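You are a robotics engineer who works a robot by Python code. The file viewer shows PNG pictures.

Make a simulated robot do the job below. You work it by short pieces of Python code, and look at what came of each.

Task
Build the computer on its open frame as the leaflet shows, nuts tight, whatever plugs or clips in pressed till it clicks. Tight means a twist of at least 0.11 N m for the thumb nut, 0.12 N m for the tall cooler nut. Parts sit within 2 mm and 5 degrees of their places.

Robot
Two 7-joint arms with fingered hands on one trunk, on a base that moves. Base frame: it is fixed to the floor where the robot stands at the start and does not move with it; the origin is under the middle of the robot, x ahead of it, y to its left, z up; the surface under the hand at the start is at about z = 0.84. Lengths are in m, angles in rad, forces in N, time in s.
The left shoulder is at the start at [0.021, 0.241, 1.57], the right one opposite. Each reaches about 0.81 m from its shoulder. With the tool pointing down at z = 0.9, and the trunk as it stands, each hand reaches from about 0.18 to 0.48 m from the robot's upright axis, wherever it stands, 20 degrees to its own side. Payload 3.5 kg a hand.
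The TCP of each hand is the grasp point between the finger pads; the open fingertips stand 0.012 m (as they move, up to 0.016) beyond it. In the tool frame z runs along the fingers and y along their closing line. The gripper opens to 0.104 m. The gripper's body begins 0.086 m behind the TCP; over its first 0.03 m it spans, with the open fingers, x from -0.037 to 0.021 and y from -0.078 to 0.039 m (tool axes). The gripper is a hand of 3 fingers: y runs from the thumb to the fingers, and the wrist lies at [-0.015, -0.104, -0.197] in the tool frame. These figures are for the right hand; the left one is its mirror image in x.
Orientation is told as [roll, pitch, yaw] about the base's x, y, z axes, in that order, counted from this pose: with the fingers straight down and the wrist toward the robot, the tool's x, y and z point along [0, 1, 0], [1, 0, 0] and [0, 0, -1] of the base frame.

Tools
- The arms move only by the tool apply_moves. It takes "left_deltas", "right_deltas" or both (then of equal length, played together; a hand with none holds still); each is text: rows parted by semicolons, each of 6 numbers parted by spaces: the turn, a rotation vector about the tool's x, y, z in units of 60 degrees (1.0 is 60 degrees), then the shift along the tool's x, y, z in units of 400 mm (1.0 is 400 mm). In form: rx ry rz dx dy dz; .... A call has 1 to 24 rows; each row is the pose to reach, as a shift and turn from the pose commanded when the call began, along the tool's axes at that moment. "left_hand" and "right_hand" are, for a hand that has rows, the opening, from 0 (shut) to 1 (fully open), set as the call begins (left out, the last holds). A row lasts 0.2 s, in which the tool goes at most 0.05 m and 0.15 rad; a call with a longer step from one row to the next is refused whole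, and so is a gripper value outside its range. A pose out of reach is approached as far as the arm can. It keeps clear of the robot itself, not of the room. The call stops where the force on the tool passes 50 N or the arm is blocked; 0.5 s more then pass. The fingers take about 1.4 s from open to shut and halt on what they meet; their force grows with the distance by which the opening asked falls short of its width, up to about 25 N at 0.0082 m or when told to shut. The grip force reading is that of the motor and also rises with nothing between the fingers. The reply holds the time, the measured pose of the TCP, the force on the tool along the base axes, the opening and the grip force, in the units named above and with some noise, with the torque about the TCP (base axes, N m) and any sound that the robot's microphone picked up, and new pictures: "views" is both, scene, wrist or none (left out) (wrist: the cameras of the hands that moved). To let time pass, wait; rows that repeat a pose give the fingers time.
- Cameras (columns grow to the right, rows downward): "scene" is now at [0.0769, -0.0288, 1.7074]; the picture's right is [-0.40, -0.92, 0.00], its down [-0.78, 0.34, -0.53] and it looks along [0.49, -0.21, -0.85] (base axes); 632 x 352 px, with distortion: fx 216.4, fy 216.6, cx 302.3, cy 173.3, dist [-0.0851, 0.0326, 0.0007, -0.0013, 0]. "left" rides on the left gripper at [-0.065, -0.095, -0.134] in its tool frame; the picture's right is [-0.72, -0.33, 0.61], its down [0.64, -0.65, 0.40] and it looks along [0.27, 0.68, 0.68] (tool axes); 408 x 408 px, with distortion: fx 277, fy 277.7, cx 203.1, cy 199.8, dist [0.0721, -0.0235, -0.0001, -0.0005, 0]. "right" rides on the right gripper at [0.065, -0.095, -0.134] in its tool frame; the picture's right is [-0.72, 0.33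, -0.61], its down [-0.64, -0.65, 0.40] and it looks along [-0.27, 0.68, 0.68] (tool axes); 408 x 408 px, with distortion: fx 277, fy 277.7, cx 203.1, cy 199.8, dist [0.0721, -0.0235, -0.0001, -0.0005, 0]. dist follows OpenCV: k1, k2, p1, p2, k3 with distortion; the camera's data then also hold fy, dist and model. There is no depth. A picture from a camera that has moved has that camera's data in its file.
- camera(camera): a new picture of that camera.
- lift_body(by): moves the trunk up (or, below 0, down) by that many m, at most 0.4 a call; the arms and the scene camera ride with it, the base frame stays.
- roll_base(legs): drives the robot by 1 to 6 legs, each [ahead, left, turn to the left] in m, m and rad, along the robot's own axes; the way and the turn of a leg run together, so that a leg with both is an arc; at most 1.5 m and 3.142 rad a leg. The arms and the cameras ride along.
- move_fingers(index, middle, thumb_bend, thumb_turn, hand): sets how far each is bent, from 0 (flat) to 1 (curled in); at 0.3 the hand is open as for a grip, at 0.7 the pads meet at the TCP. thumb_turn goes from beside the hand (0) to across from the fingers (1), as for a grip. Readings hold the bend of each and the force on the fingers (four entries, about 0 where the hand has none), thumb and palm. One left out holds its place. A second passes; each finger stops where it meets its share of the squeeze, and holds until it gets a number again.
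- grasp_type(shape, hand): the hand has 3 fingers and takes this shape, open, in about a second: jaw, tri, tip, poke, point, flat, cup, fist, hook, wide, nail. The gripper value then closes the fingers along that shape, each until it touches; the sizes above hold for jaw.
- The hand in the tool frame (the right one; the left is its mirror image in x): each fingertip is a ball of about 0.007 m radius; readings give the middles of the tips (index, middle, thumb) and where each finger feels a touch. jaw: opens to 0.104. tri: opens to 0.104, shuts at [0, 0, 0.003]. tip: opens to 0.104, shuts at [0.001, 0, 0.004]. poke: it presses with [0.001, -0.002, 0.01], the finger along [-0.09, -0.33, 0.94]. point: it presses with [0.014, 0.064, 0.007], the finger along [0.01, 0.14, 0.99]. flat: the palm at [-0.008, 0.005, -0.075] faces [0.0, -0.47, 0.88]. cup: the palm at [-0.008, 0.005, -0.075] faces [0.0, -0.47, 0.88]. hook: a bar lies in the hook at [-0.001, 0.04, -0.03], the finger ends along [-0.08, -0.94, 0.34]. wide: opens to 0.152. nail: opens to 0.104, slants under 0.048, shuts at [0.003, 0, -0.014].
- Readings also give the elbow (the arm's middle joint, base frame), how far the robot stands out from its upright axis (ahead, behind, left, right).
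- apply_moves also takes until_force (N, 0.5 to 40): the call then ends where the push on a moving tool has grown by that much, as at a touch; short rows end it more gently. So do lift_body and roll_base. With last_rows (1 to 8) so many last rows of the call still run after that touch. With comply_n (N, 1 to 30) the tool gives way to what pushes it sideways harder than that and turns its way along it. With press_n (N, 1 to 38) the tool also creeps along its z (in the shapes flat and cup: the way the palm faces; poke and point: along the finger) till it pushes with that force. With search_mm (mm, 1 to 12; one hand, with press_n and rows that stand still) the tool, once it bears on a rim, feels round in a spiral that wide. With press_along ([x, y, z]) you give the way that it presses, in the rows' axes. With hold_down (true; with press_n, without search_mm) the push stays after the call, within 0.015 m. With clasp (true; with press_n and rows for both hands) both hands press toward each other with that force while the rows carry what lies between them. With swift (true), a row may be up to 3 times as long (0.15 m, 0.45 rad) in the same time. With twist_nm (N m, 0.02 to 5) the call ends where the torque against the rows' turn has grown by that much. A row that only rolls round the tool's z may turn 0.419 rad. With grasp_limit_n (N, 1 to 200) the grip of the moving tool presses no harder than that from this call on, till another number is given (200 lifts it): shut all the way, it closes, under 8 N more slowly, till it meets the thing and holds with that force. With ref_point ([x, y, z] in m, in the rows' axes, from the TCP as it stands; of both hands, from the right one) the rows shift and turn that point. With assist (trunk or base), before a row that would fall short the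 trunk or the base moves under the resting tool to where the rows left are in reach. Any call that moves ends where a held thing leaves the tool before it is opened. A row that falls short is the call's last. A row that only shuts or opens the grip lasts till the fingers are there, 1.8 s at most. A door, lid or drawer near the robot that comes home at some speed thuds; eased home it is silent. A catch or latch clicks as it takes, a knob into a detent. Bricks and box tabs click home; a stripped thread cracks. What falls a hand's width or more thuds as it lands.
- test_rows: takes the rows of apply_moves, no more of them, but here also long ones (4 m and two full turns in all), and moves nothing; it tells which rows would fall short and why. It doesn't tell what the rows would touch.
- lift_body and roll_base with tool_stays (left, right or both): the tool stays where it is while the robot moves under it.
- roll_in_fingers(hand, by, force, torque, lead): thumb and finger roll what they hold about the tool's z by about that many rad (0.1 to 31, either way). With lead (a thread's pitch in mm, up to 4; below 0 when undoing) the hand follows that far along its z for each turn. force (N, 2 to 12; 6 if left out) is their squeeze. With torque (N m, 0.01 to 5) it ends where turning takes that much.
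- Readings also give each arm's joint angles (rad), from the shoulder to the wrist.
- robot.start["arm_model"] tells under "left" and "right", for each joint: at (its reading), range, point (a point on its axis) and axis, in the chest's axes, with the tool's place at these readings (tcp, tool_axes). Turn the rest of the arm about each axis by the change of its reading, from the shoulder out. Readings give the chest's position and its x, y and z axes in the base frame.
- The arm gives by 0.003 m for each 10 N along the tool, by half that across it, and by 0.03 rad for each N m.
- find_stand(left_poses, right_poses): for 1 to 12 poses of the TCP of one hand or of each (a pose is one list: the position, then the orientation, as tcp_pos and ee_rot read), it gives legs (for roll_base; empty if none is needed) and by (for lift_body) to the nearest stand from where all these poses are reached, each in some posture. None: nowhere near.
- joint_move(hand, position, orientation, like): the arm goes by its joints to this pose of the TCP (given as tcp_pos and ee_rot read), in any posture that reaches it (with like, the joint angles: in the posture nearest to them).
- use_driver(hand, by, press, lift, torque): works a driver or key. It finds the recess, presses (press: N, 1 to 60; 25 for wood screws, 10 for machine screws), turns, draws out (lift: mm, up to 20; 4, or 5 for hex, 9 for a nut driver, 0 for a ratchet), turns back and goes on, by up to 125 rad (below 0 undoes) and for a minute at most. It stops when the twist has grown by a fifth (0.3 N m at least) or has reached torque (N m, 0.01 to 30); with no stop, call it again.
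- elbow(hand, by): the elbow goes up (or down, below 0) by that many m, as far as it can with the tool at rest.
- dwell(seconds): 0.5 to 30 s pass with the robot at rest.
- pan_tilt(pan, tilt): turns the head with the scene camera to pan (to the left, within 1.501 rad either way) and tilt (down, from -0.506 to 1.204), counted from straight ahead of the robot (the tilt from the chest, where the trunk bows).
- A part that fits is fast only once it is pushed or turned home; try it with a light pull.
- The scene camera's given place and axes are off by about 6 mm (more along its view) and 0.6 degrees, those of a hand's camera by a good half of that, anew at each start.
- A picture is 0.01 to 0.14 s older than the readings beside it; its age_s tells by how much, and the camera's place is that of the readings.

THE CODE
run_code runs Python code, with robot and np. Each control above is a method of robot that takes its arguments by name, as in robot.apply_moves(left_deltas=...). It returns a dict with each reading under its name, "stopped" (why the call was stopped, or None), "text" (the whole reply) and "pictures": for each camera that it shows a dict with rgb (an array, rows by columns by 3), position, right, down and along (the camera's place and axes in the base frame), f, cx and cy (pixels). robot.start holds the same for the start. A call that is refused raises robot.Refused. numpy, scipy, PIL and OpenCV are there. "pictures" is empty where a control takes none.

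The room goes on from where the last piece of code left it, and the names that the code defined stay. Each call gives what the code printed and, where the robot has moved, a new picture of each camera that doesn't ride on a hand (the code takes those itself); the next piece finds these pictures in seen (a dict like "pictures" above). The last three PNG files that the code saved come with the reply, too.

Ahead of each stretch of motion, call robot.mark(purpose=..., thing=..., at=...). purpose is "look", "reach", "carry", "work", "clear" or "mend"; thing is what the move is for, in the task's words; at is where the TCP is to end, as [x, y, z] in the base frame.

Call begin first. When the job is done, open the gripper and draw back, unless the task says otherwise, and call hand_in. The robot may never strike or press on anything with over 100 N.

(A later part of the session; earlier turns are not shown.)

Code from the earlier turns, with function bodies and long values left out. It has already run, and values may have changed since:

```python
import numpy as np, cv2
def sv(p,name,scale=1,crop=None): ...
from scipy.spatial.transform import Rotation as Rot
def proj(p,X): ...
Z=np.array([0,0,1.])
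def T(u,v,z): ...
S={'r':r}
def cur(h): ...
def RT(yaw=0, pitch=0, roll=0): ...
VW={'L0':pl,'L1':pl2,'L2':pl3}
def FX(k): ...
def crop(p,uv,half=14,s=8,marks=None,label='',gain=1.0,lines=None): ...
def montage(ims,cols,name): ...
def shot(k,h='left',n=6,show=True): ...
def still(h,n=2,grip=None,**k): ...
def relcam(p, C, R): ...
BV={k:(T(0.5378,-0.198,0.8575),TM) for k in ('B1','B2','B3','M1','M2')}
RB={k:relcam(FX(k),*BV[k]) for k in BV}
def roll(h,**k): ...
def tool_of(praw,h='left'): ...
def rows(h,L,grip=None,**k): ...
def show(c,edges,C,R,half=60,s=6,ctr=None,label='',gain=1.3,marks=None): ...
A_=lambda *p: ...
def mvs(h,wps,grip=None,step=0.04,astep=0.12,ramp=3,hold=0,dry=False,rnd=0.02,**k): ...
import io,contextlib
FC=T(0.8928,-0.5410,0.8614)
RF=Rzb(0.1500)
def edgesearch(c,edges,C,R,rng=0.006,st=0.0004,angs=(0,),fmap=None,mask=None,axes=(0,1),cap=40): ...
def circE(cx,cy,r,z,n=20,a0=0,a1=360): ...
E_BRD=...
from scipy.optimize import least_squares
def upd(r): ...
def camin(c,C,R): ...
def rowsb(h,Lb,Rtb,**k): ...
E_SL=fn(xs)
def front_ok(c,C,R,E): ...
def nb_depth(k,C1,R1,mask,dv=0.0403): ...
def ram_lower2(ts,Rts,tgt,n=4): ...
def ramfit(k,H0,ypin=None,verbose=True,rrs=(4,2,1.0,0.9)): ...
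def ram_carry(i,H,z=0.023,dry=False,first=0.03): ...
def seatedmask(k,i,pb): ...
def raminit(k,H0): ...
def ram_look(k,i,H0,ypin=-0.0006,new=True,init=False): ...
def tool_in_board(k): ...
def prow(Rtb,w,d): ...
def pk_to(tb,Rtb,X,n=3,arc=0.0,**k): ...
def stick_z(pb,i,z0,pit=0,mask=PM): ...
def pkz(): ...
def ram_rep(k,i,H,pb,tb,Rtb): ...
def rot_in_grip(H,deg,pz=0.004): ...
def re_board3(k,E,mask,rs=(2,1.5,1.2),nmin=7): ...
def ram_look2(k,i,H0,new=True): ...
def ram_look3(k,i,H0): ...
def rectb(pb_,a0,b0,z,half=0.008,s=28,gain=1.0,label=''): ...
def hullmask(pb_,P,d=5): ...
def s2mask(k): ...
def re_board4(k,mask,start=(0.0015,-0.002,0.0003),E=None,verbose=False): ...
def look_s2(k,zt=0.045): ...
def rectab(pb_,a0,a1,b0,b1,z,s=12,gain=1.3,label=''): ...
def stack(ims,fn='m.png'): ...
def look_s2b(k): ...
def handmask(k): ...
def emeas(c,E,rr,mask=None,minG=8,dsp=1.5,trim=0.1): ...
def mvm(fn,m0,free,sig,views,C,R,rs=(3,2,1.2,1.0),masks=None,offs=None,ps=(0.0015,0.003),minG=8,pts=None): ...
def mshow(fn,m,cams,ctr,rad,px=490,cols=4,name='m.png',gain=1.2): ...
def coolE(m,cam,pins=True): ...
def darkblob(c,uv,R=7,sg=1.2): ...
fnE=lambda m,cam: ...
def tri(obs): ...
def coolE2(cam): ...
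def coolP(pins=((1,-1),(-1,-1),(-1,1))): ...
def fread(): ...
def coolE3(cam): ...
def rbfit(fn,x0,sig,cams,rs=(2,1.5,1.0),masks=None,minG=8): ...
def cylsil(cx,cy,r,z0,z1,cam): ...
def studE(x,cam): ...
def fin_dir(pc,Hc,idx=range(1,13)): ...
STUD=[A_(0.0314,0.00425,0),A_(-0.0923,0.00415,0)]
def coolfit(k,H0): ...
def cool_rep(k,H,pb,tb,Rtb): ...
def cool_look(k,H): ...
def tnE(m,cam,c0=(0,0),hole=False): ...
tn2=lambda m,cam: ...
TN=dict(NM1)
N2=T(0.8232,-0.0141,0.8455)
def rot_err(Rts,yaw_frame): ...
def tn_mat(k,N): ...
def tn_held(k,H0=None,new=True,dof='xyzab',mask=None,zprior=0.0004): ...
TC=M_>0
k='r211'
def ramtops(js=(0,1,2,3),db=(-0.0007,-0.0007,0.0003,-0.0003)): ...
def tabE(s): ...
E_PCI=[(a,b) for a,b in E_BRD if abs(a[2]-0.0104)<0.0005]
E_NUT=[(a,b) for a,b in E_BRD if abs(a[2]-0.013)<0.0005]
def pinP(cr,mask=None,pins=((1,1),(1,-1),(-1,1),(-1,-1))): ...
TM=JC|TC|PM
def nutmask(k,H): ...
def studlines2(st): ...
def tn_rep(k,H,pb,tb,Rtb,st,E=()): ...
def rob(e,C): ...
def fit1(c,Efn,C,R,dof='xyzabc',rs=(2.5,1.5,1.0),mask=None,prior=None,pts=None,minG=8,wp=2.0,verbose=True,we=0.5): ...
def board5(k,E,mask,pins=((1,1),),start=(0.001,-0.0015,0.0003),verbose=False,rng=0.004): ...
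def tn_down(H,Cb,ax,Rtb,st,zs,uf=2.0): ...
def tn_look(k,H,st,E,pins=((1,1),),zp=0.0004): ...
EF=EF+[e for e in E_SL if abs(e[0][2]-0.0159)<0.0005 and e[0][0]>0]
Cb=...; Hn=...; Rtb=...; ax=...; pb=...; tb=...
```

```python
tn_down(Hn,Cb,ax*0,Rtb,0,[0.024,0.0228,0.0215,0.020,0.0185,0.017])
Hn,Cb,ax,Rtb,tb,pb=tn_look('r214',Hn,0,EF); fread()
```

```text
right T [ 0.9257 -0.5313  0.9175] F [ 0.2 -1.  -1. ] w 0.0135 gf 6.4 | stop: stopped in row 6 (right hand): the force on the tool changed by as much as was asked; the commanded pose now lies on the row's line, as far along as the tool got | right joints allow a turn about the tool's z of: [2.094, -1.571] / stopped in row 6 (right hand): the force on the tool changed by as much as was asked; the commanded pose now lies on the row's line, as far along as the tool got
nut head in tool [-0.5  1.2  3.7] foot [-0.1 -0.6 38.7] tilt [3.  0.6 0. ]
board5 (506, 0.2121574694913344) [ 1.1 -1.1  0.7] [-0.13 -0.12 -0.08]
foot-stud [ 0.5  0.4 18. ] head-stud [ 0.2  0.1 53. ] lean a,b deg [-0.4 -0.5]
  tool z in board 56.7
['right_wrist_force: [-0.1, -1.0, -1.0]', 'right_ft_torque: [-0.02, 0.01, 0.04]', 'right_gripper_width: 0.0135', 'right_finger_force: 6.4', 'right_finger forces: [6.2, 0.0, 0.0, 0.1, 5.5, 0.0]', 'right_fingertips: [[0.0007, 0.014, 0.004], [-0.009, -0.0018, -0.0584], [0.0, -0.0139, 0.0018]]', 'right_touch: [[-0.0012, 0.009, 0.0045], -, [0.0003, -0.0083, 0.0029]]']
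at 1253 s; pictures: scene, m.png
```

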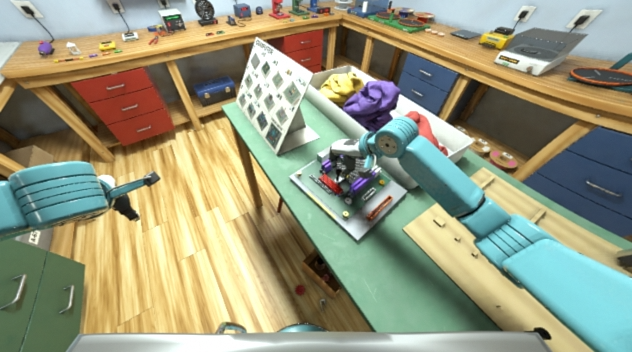

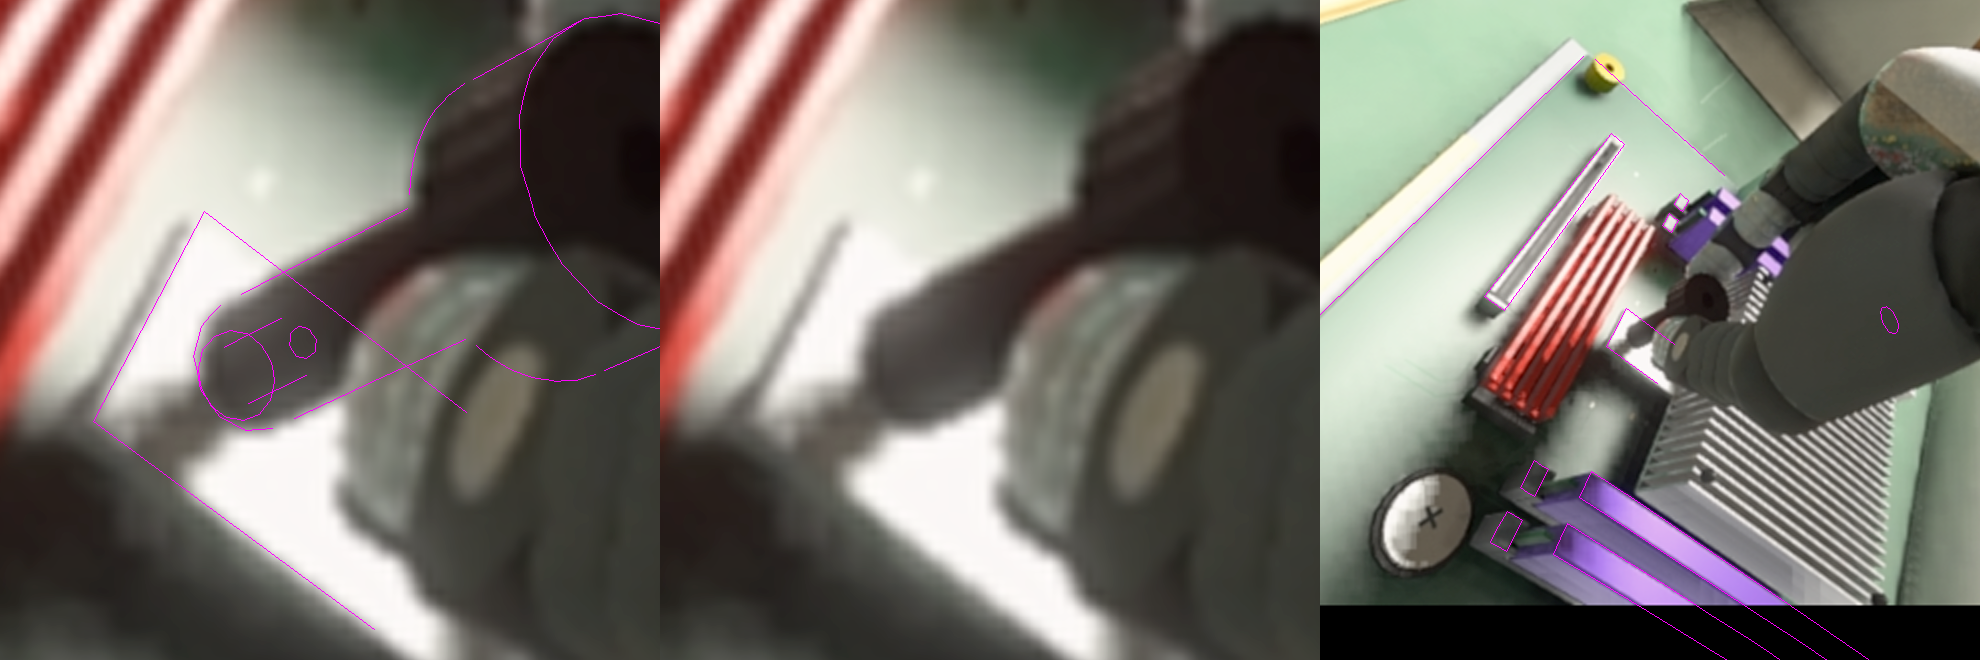

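```python
robot.mark(purpose='work',thing='tall cooler nut',at=list(cur('right')[0]))
r=roll('right',by=7,force=7); print(r['text'][:600])
def tn_on(k,st,E,pins=((1,1),),z0=0.016):
    shot(k,'right',n=8,show=False); pb,tb,Rtb=board5(k,E,TM|nutmask(k,Hn),pins=pins)
    def En(cam):
        a0=np.degrees(np.arctan2(cam[1],cam[0])); m=TN
        return circE(0,0,m['rh'],m['zt']-0.0002,20)+cylsil(0,0,m['rs'],0.001,0.018,cam)+circE(0,0,m['rs'],0.0002,6,a0-85,a0+85)
    C,R=fit1(pb,En,STUD[st]+A_(0,0,z0),np.eye(3),'xyzab',rs=(3.5,2,1.2,1.0),prior=[0.0002,0.0002,0.003,0.004,0.004],mask=TC,minG=12,verbose=False)
    hd=Rtb.T@(C+R@A_(0,0,0.035)-tb); print('nut foot',((C-STUD[st])*1e3).round(1),fit1.q,'head in tool',(hd*1e3).round(1),'tool z %.1f'%(tb[2]*1e3),'tool lean',np.degrees(Rtb[:2,2]).round(1))
    X=STUD[st]+A_(0,0,0.036)
    montage([show(pb,En(camin(pb,C,R)),C,R,40,10,ctr=(0,0,0.02),gain=1.6),crop(pb,proj(pb,C+A_(0,0,0.02)),40,10,gain=2.0)],2,'m.png'); return C,hd,tb,Rtb
C,hd,tb,Rtb=tn_on('r215',0,EF,z0=0.017)
```

```text
right T [ 0.9255 -0.5311  0.9178] F [ 0.3 -0.6  0. ] w 0.0211 gf 0.0 | stop: None | fingers rolled: 6.981 / strokes: 10
  tips [[0.0031, 0.0169, 0.004], [-0.0088, -0.0024, -0.0521], [-0.0032, -0.0179, 0.0027]] forces [0.0, 0.1, 0.1, 0.0, 0.1, 0.0] torque [-0.02  0.   -0.01]
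  t 1273.4
time: 1273.4
left_tcp_pos: [1.1349, -1.0781, 0.9913]
left_ee_rot: [-0.001, -0.082, -1.588]
left_wrist_force: [-0.1, 0.1, 1.3]
left_ft_torque: [0.02, 0.0, -0.02]
left_gripper_width: 0.0265
left_finger_force: 0.1
left_shape: tip
left_bend: [0.6, 0.93, 0.6, 1.0]
left_finger forces: [0.0, 0.0, 0.0, 0.1, 0.0, 0.1]
left_fingertips: [[0.0001, 0.0195, 0.004], [0.0089, -0.0038, -0.0467], [0.0003, -0.0203, 0.0033]]
left_joint angles: [0.843, 1.384, -0.983, 2.513, 0.621, -1.813, 1.888]
left_elbow: [1.4177, -1.0465, 1.1928]
right_tcp_pos: [0.6954, -0.8093, 0.9178]
right_ee_rot: [0.001, -0.041, -1.758]
rig
board5 (504, 0.22915508175287225) [ 1.1 -1.2  0.7] [-0.13 -0.1  -0.13]
nut foot [ 0.1 -0.  17. ] (39, 0.11646870054527997) head in tool [-0.4  1.5  5.1] tool z 57.1 tool lean [-0.1 -2.4]
at 1273 s; pictures: scene, m.png
```

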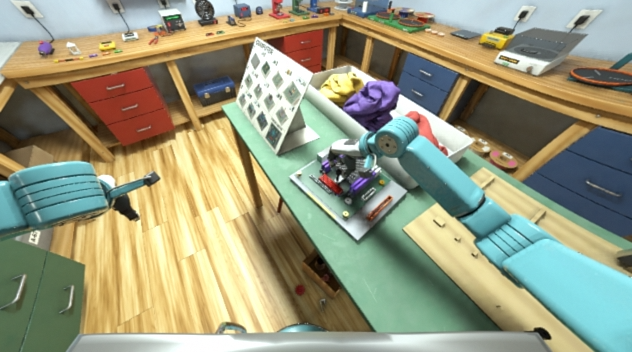

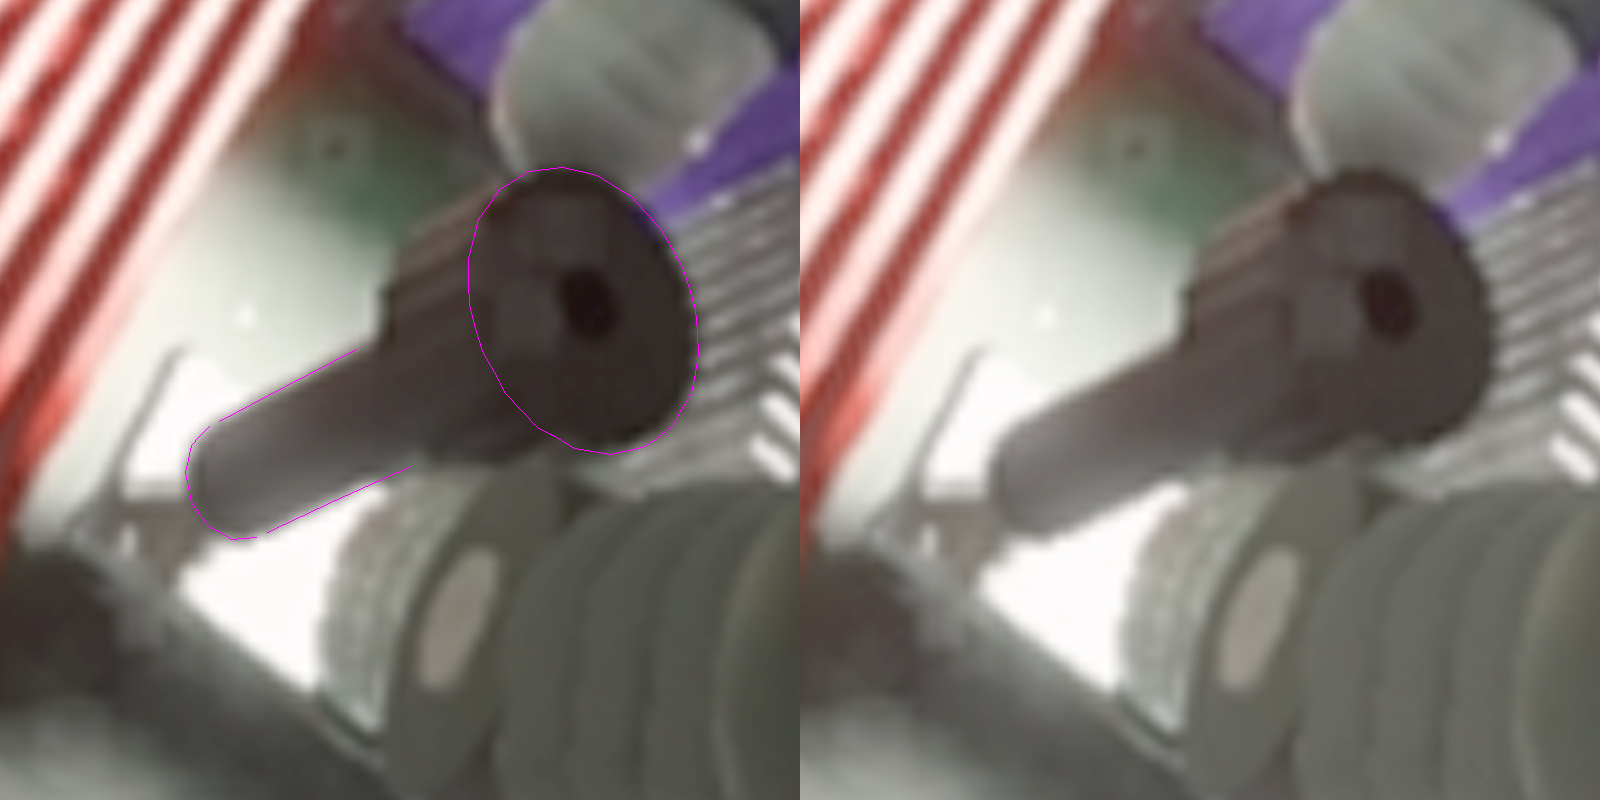

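```python
def tn_centre(hd,Rtb,tgt=(0.0,0.0003,0.0028),**k):
    w=Rtb.T@np.degrees(A_(-Rtb[1,2],Rtb[0,2],0)); d=hd-A_(*tgt); print('  trim',w.round(1),(d*1e3).round(1))
    return rows('right',[(*(w*t),*(d*t)) for t in(0.6,1)],ref_point=list(tgt),**k)
tn_centre(hd,Rtb)
r=roll('right',by=7,force=7)
C,hd,tb,Rtb=tn_on('r216',0,EF,z0=0.016)
```

```text
trim [2.4 0.1 0. ] [-0.4  1.2  2.3]
right T [ 0.9247 -0.5339  0.9141] F [ 0.1 -0.9  0.8] w 0.0203 gf 0.0 | stop: None | right joints allow a turn about the tool's z of: [2.269, -1.396]
right T [ 0.9246 -0.5341  0.9145] F [ 1.1 -0.4  0. ] w 0.0192 gf 0.0 | stop: None | fingers rolled: 7.016 / strokes: 10
  tips [[0.0045, 0.0171, 0.0037], [-0.0084, -0.0016, -0.0515], [-0.0055, -0.018, 0.0041]] forces [0.0, 0.1, 0.0, 0.1, 0.0, 0.0] torque [-0.    0.01 -0.02]
  t 1296.9
board5 (475, 0.2437894413764288) [ 0.9 -1.8  0.7] [-0.14 -0.1  -0.14]
nut foot [ 0.1 -0.1 16. ] (41, 0.11495034359295253) head in tool [-0.2 -0.9  3.8] tool z 54.8 tool lean [-0.  -0.1]
at 1297 s; pictures: scene, m.png
```

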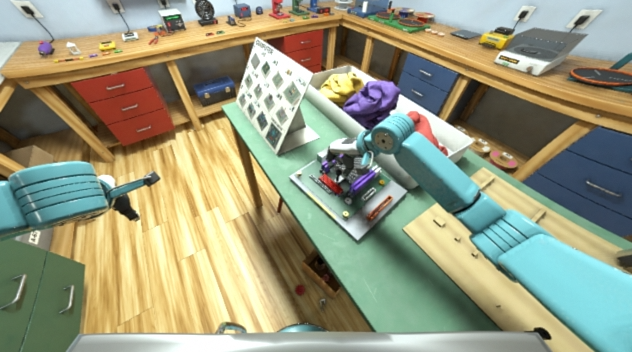

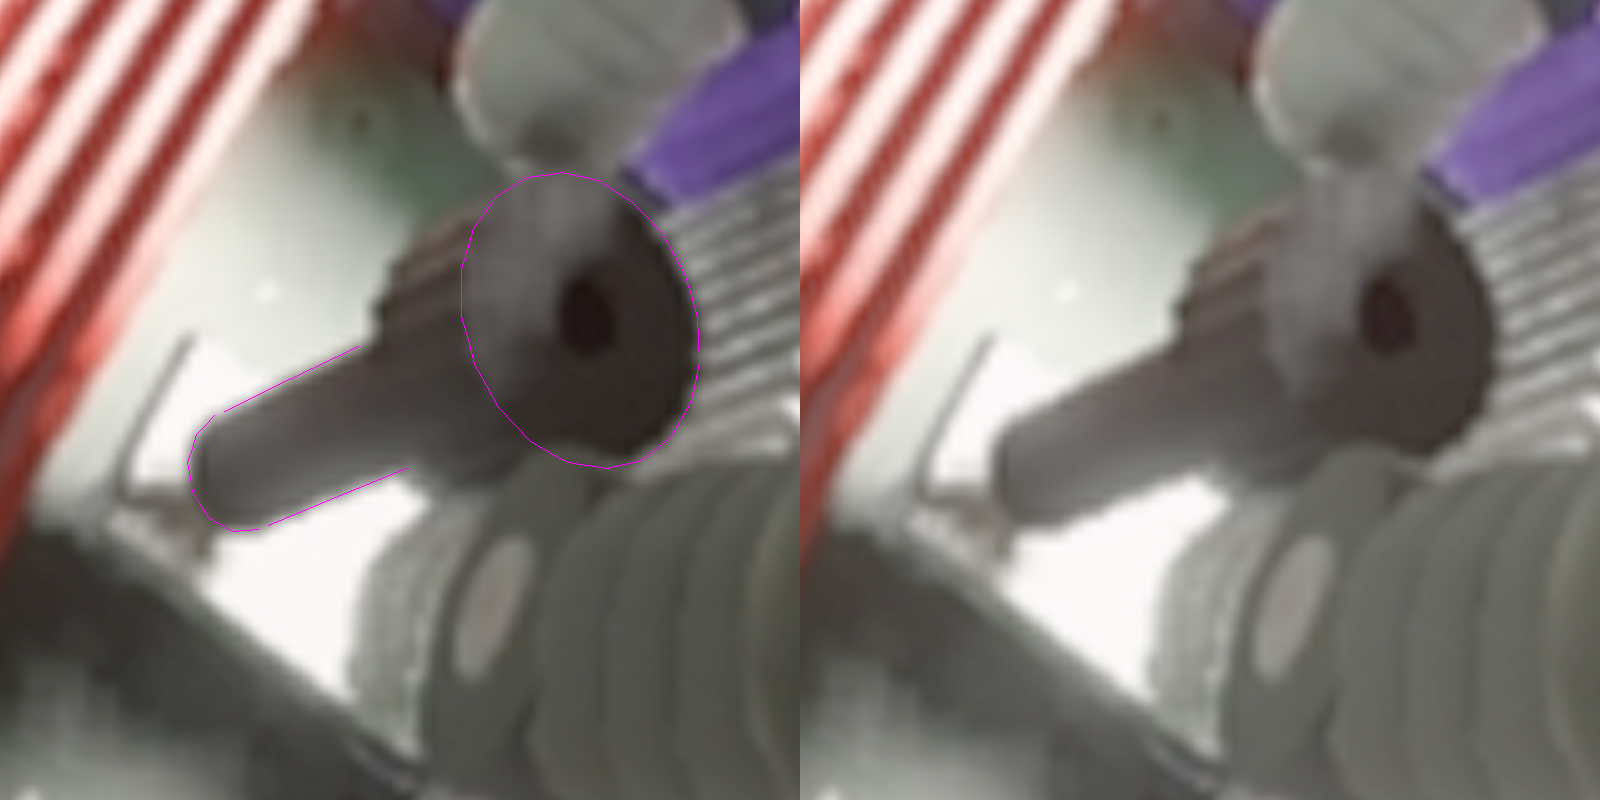

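```python
def tn_z(k,st,z0):
    pb=RB[k]
    def En(cam):
        a0=np.degrees(np.arctan2(cam[1],cam[0])); m=TN
        return circE(0,0,m['rh'],m['zt']-0.0002,20)+cylsil(0,0,m['rs'],0.001,0.018,cam)+circE(0,0,m['rs'],0.0002,6,a0-85,a0+85)
    C,R=fit1(pb,En,STUD[st]+A_(0,0,z0),np.eye(3),'xyzab',rs=(3.5,2,1.2,1.0),prior=[0.0002,0.0002,0.003,0.004,0.004],mask=TC,minG=12,verbose=False); return round(C[2]*1e3,2)
for kk in('r214','r215','r216'): print(kk,[tn_z(kk,0,z) for z in(0.0148,0.0165,0.018)])
r=roll('right',by=7,force=7)
C,hd,tb,Rtb=tn_on('r217',0,EF,z0=0.0158)
```

```text
r214 [np.float64(17.7), np.float64(17.71), np.float64(17.71)]
r215 [np.float64(16.99), np.float64(16.99), np.float64(17.03)]
r216 [np.float64(15.99), np.float64(16.01), np.float64(16.04)]
right T [ 0.9244 -0.5341  0.9145] F [0.  0.5 0.2] w 0.0199 gf 0.1 | stop: None | fingers rolled: 6.999 / strokes: 10
  tips [[0.0067, 0.0148, 0.004], [-0.009, -0.0026, -0.0502], [-0.0041, -0.018, 0.0031]] forces [0.0, 0.0, 0.1, 0.1, 0.0, 0.1] torque [-0.   -0.02  0.02]
  t 1319.6
board5 (479, 0.24496516277409958) [ 0.9 -1.8  0.7] [-0.13 -0.09 -0.15]
nut foot [ 0.1 -0.  15.1] (43, 0.11614278671697922) head in tool [-0.  -0.9  4.9] tool z 54.9 tool lean [-0.  -0.1]
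at 1320 s; pictures: scene, m.png
```

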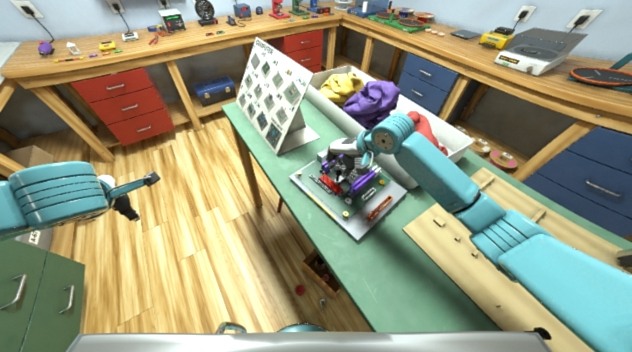

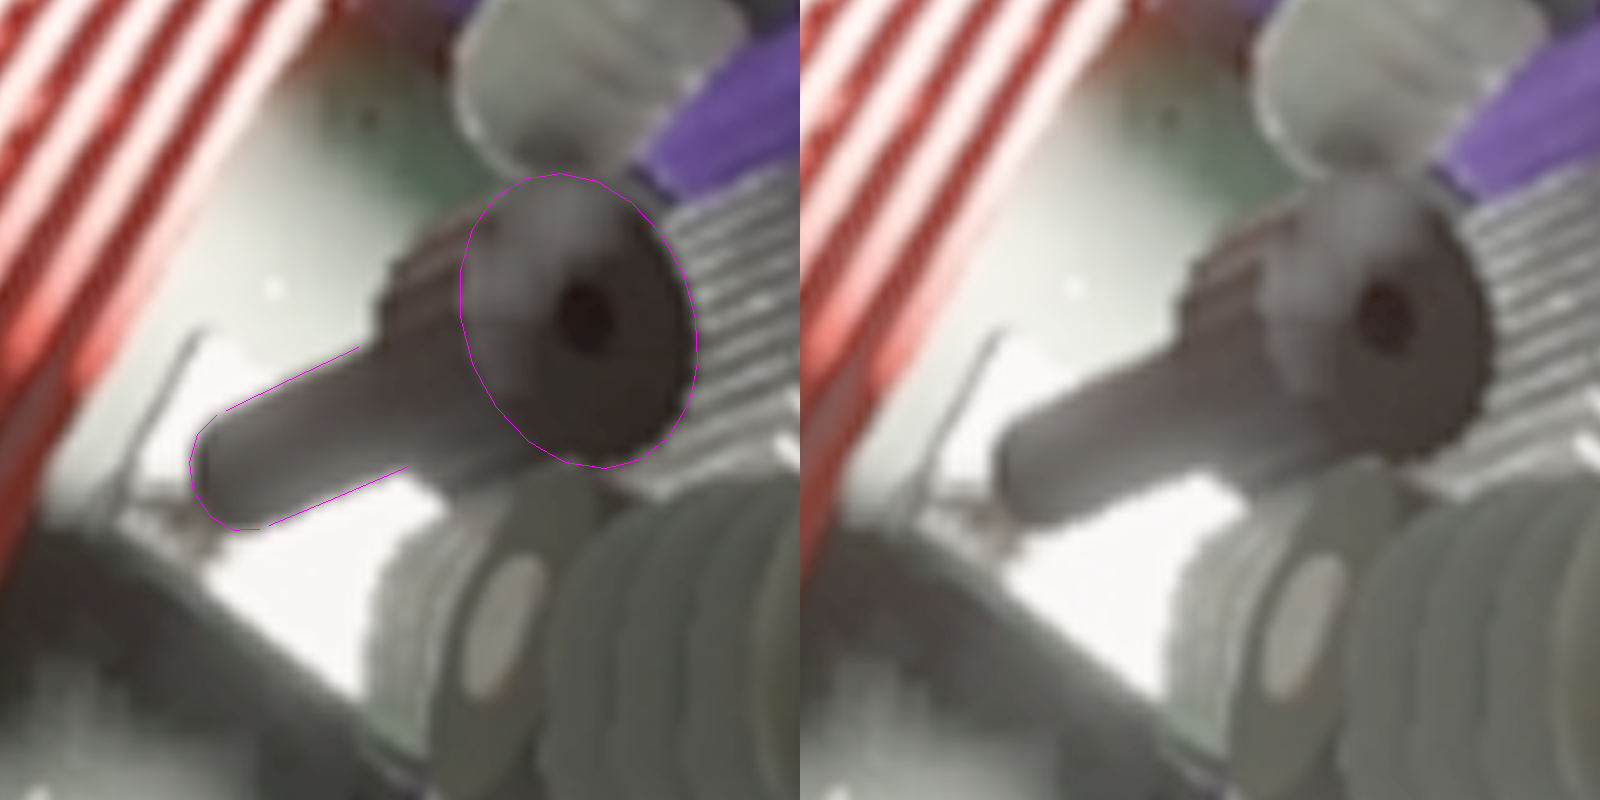

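```python
rows('right',[(0,0,0,0,-0.0006,0.0017)]*2)
r=roll('right',by=7,force=8); print([l for l in r['text'].split('\n') if 'roll' in l or 'slip' in l or 'stroke' in l])
C,hd,tb,Rtb=tn_on('r218',0,EF,z0=0.015)
```

```text
right T [ 0.9257 -0.5333  0.9144] F [-0.9  0.4  0.1] w 0.0216 gf 0.0 | stop: None | right joints allow a turn about the tool's z of: [2.269, -1.396]
right T [ 0.9254 -0.5334  0.914 ] F [0.3 0.1 1.1] w 0.0202 gf 0.1 | stop: it turns too hard, or the strokes slip, at about 0.12 N m | fingers rolled: 2.478 / strokes: 4 / stopped: it turns too hard, or the strokes slip, at about 0.12 N m
  tips [[-0.0004, 0.0173, 0.0038], [-0.0081, -0.0023, -0.0508], [0.0001, -0.0188, 0.003]] forces [0.0, 0.1, 0.0, 0.0, 0.0, 0.0] torque [0.01 0.   0.02]
  t 1331.5
['fingers rolled: 2.478', 'strokes: 4', 'stopped: it turns too hard, or the strokes slip, at about 0.12 N m']
board5 (488, 0.26810975944344473) [ 1.  -1.8  0.9] [-0.16 -0.09 -0.1 ]
nut foot [ 0.  -0.  14.9] (40, 0.15139225897158343) head in tool [ 0. -0.  3.] tool z 52.9 tool lean [ 0.1 -0.1]
at 1331 s; pictures: scene, m.png
```

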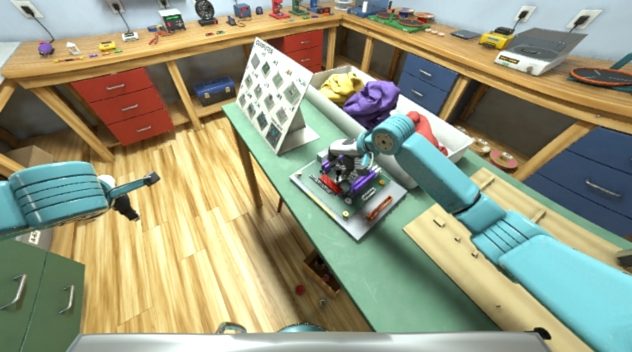

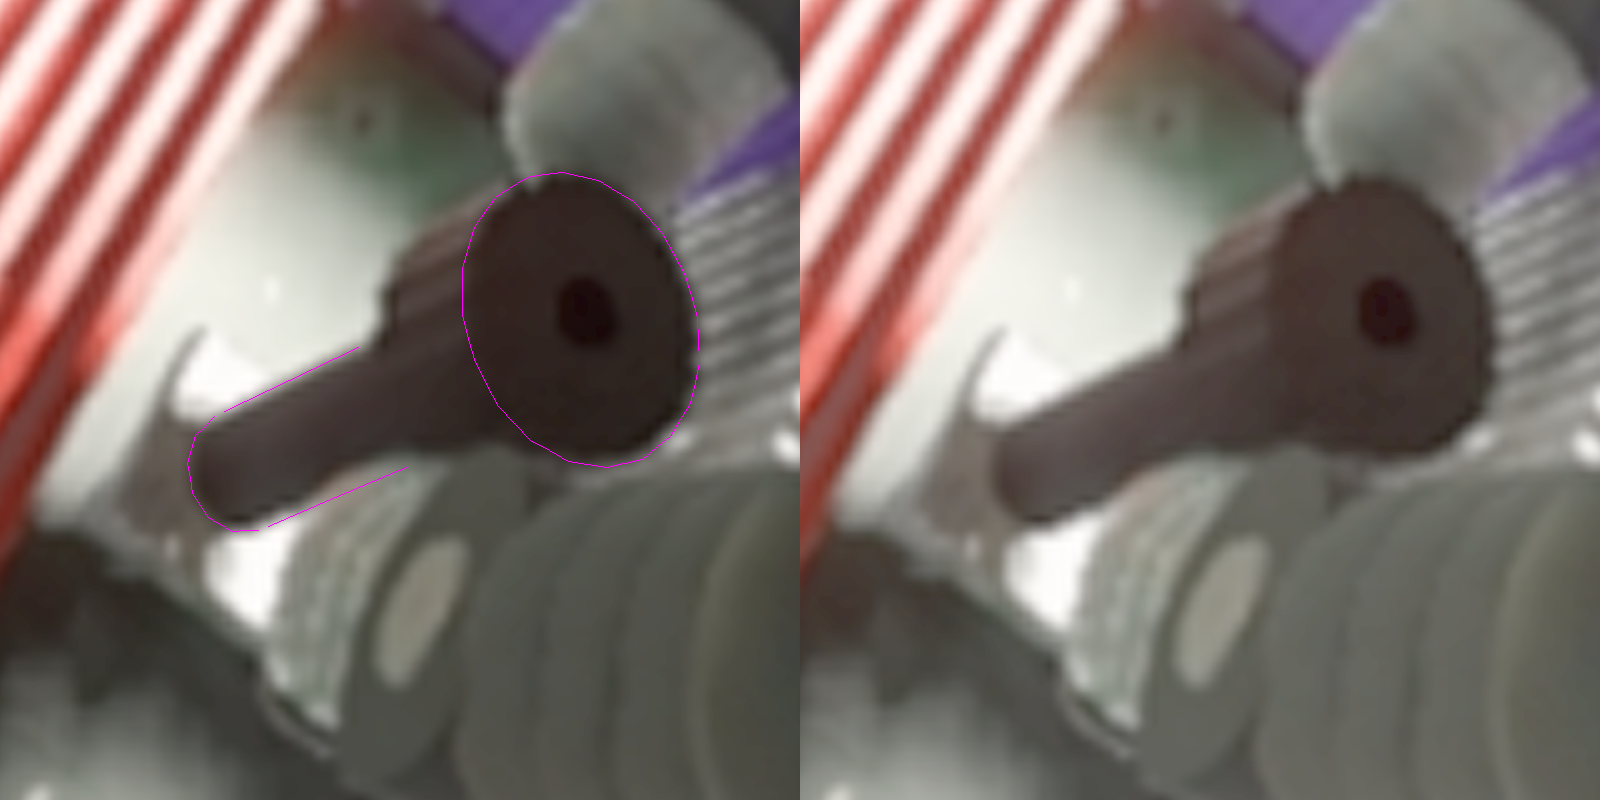

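```python
def tz(n=1):
    L=[]
    for j in range(n):
        r=S['r'] if j==0 else upd(robot.apply_moves(right_deltas='0 0 0 0 0 0'))
        L.append(-(cur('right')[1].T@np.array(r['right_ft_torque']))[2])
    return np.array(L)
def tighten(pv,goal=0.175,step=4,maxdeg=60,lim=18):
    r=still('right',3,grip=0.0,grasp_limit_n=lim); tp=np.array(r['right_fingertips']); print(' tips',(tp[[0,2]]*1e3).round(1).tolist(),r['right_finger forces'],'t0',tz().round(3))
    done=0; L=[]
    while done<maxdeg:
        with contextlib.redirect_stdout(io.StringIO()): r=rows('right',[(0,0,step/2,0,0,0),(0,0,step,0,0,0)],ref_point=list(pv))
        done+=step; t=tz()
        if t[0]>goal-0.035: t=tz(4)
        L.append(t.mean()); tp=np.array(r['right_fingertips']); F=cur('right')[1].T@np.array(r['right_wrist_force'])
        print('  deg',done,'tq %.3f'%t.mean(),len(t),'F',F.round(1),(tp[[0,2]]*1e3).round(1).tolist(),r['right_finger forces'])
        if r['stopped'] or (len(t)>1 and t.mean()>goal) or abs(tp[[0,2],0]).max()>0.007 or np.hypot(*F[:2])>5.5 or r['right_finger forces'][0]<4: break
    return L
L=tighten((0,0,0.003))
```

```text
right T [ 0.9234 -0.5337  0.9149] F [-2.   0.6 -0.4] w 0.0103 gf 18.1 | stop: None | right joints allow a turn about the tool's z of: [2.269, -1.396]
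 tips [[7.2, 11.1, 3.5], [0.2, -14.1, 3.1]] [15.2, 0.0, 0.0, 0.0, 17.0, 0.1] t0 [-0.06]
  deg 4 tq 0.070 1 F [0.7 0.1 0.3] [[2.7, 11.0, 3.1], [0.5, -14.1, 2.9]] [17.2, 0.1, 0.0, 0.0, 16.8, 0.1]
  deg 8 tq 0.111 1 F [-0.9  2.6  0.4] [[2.7, 11.0, 3.1], [-0.9, -14.4, 2.4]] [18.5, 0.1, 0.0, 0.1, 16.9, 0.1]
  deg 12 tq 0.060 1 F [ 4.7  0.8 -0.2] [[2.7, 11.0, 3.1], [7.0, -11.2, 1.9]] [15.7, 0.0, 0.0, 0.0, 13.9, 0.0]
  deg 16 tq 0.001 1 F [ 7.6  9.1 -0.3] [[2.0, 5.8, 2.4], [8.9, 3.9, -1.6]] [16.1, 0.0, 0.1, 0.0, 0.0, 0.0]
at 1337 s; pictures: scene
```

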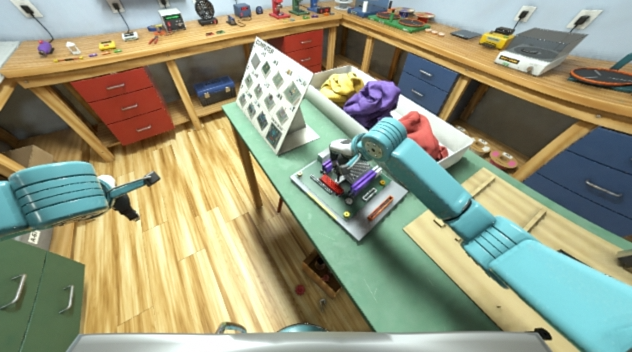

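```python
robot.mark(purpose='mend',thing='tall cooler nut',at=list(cur('right')[0]))
r=still('right',3,grip=0.33); fread()
k='r219'; shot(k,'right',n=8,show=False); sv(VW[k],'l.png',3)
pb,tb,Rtb=board5(k,EF,TM|nutmask(k,Hn),rng=0.009,verbose=True)
show(pb,front_ok(pb,np.zeros(3),np.eye(3),EF)+[(A+STUD[0]+A_(0,0,0.0149),B+STUD[0]+A_(0,0,0.0149)) for A,B in tnE(TN,pb['position']-STUD[0])],np.zeros(3),np.eye(3),150,5,ctr=(0.04,0.0,0.01),gain=1.3).save('m.png')
```

```text
right T [ 0.9287 -0.5405  0.9169] F [-0.1  0.1 -0.6] w 0.0337 gf 0.1 | stop: None | right joints allow a turn about the tool's z of: [1.92, -1.745]
['right_wrist_force: [-0.1, 0.1, -0.6]', 'right_mean force: [-0.03, -0.96, 0.08]', 'right_ft_torque: [-0.01, 0.0, -0.02]', 'right_gripper_width: 0.0337', 'right_finger_force: 0.1', 'right_finger forces: [0.1, 0.0, 0.0, 0.0, 0.0, 0.0]', 'right_fingertips: [[0.0, 0.0232, 0.0038], [-0.0074, -0.0029, -0.0483], [-0.0002, -0.0256, 0.0033]]']
fit1 n 399 med 0.15 pts [-0.3 -1.8] shift [ 0.  -0.  -0.2] turn [ 0.02 -0.01  0.17] edges [-0.9, 0.0, -0.4, 0.1, -0.7, 0.4, 0.2, 0.3, -0.1, -0.1, -0.1, 0.1, -0.4, 0.5, 0.0, -0.1, -0.0, -0.2, -0.1, -0.0, 0.1, -0.1, -0.2, -0.3, -0.2, -0.1, -0.1, 0.2, 0.6]
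board5 (399, 0.1486615286944957) [-0.8  0.7  0.1] [ 0.02 -0.01  0.17]
at 1339 s; pictures: scene, l.png, m.png
```

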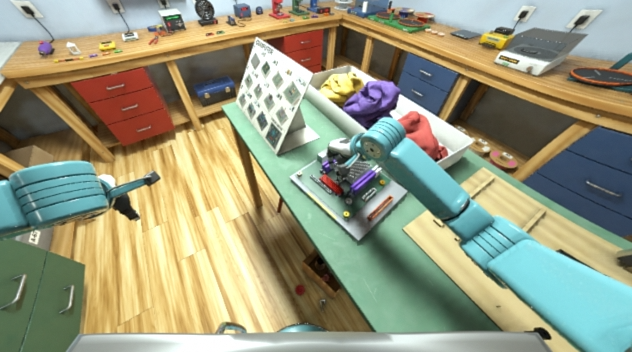

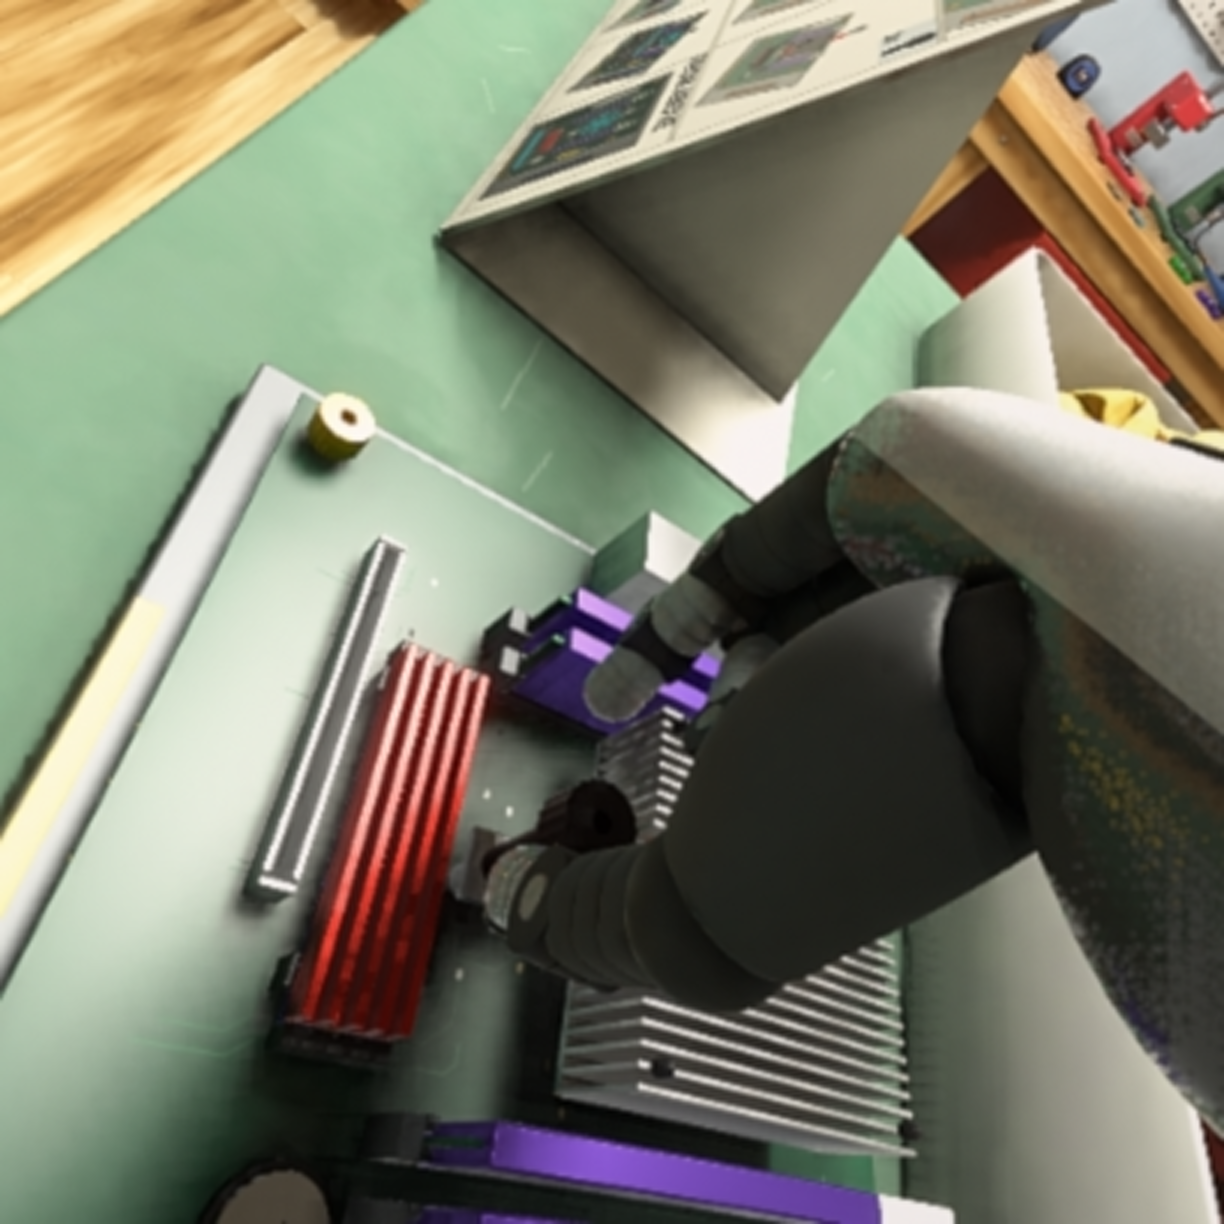

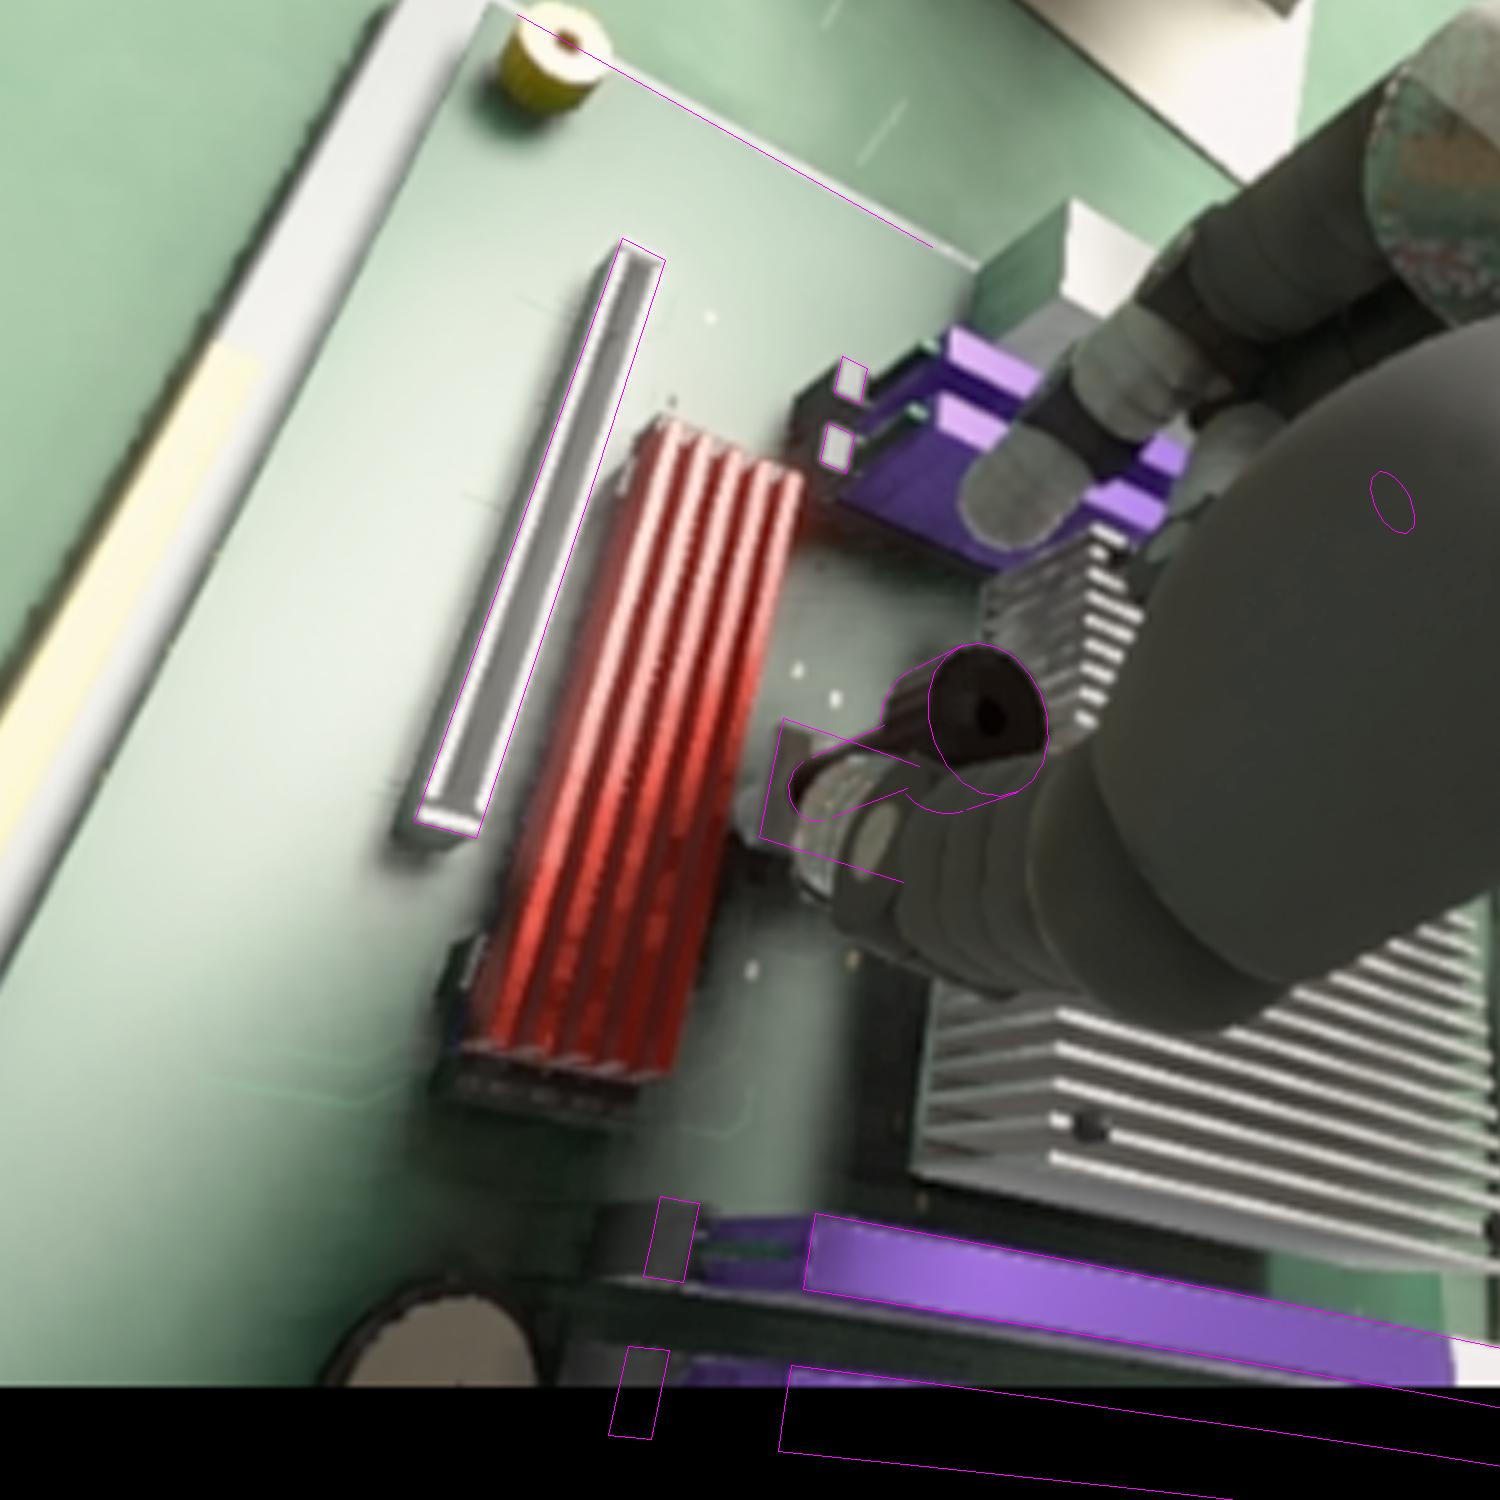

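```python
import inspect
import linecache
ks=[k for k in linecache.cache if not k.startswith('/')]
p,R=cur('right')
for um,zz in((0.80,0.075),(0.79,0.07)):
    wps=[(p+0.032*Z,R),(T(0.88,-0.46,0.952),RT(87)),(T(0.825,-0.33,0.945),RT(89)),(T(um,-0.19,0.935),RT(90)),(T(um+0.005,-0.07,0.926),RT(90)),(N2+zz*Z,RT(90))]
    ok=mvs('right',wps,step=0.045,astep=0.13,dry=True)
    if ok: break
if ok:
    robot.mark(purpose='reach',thing='second tall cooler nut',at=list(N2+0.0385*Z))
    mvs('right',wps,step=0.045,astep=0.13,grip=0.30)
    C1,ts,Rts=tn_mat('r220',N2); fread()
```

```text
rows 16 max step 0.043 0.035 every row is in reach
right T [ 0.8208 -0.0073  0.9281] F [-0.3 -0.5  0.1] w 0.0306 gf 0.0 | stop: None | right joints allow a turn about the tool's z of: [0.873, -3.316]
   err mm [-2.4  6.8  7.6] deg 0.84
[ 0.8226 -0.0138  0.8454] tool in nut frame [-2.4  6.1 83. ] nut top in tool [ 2.7  6.5 42.9]
['right_wrist_force: [-0.5, -0.4, 0.1]', 'right_ft_torque: [0.02, -0.01, 0.0]', 'right_gripper_width: 0.0306', 'right_finger_force: 0.0', 'right_finger forces: [0.1, 0.0, 0.0, 0.1, 0.1, 0.0]', 'right_fingertips: [[0.0002, 0.0229, 0.004], [-0.0082, -0.0026, -0.0467], [0.0008, -0.0231, 0.0029]]']
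at 1343 s; pictures: scene, m.png
```

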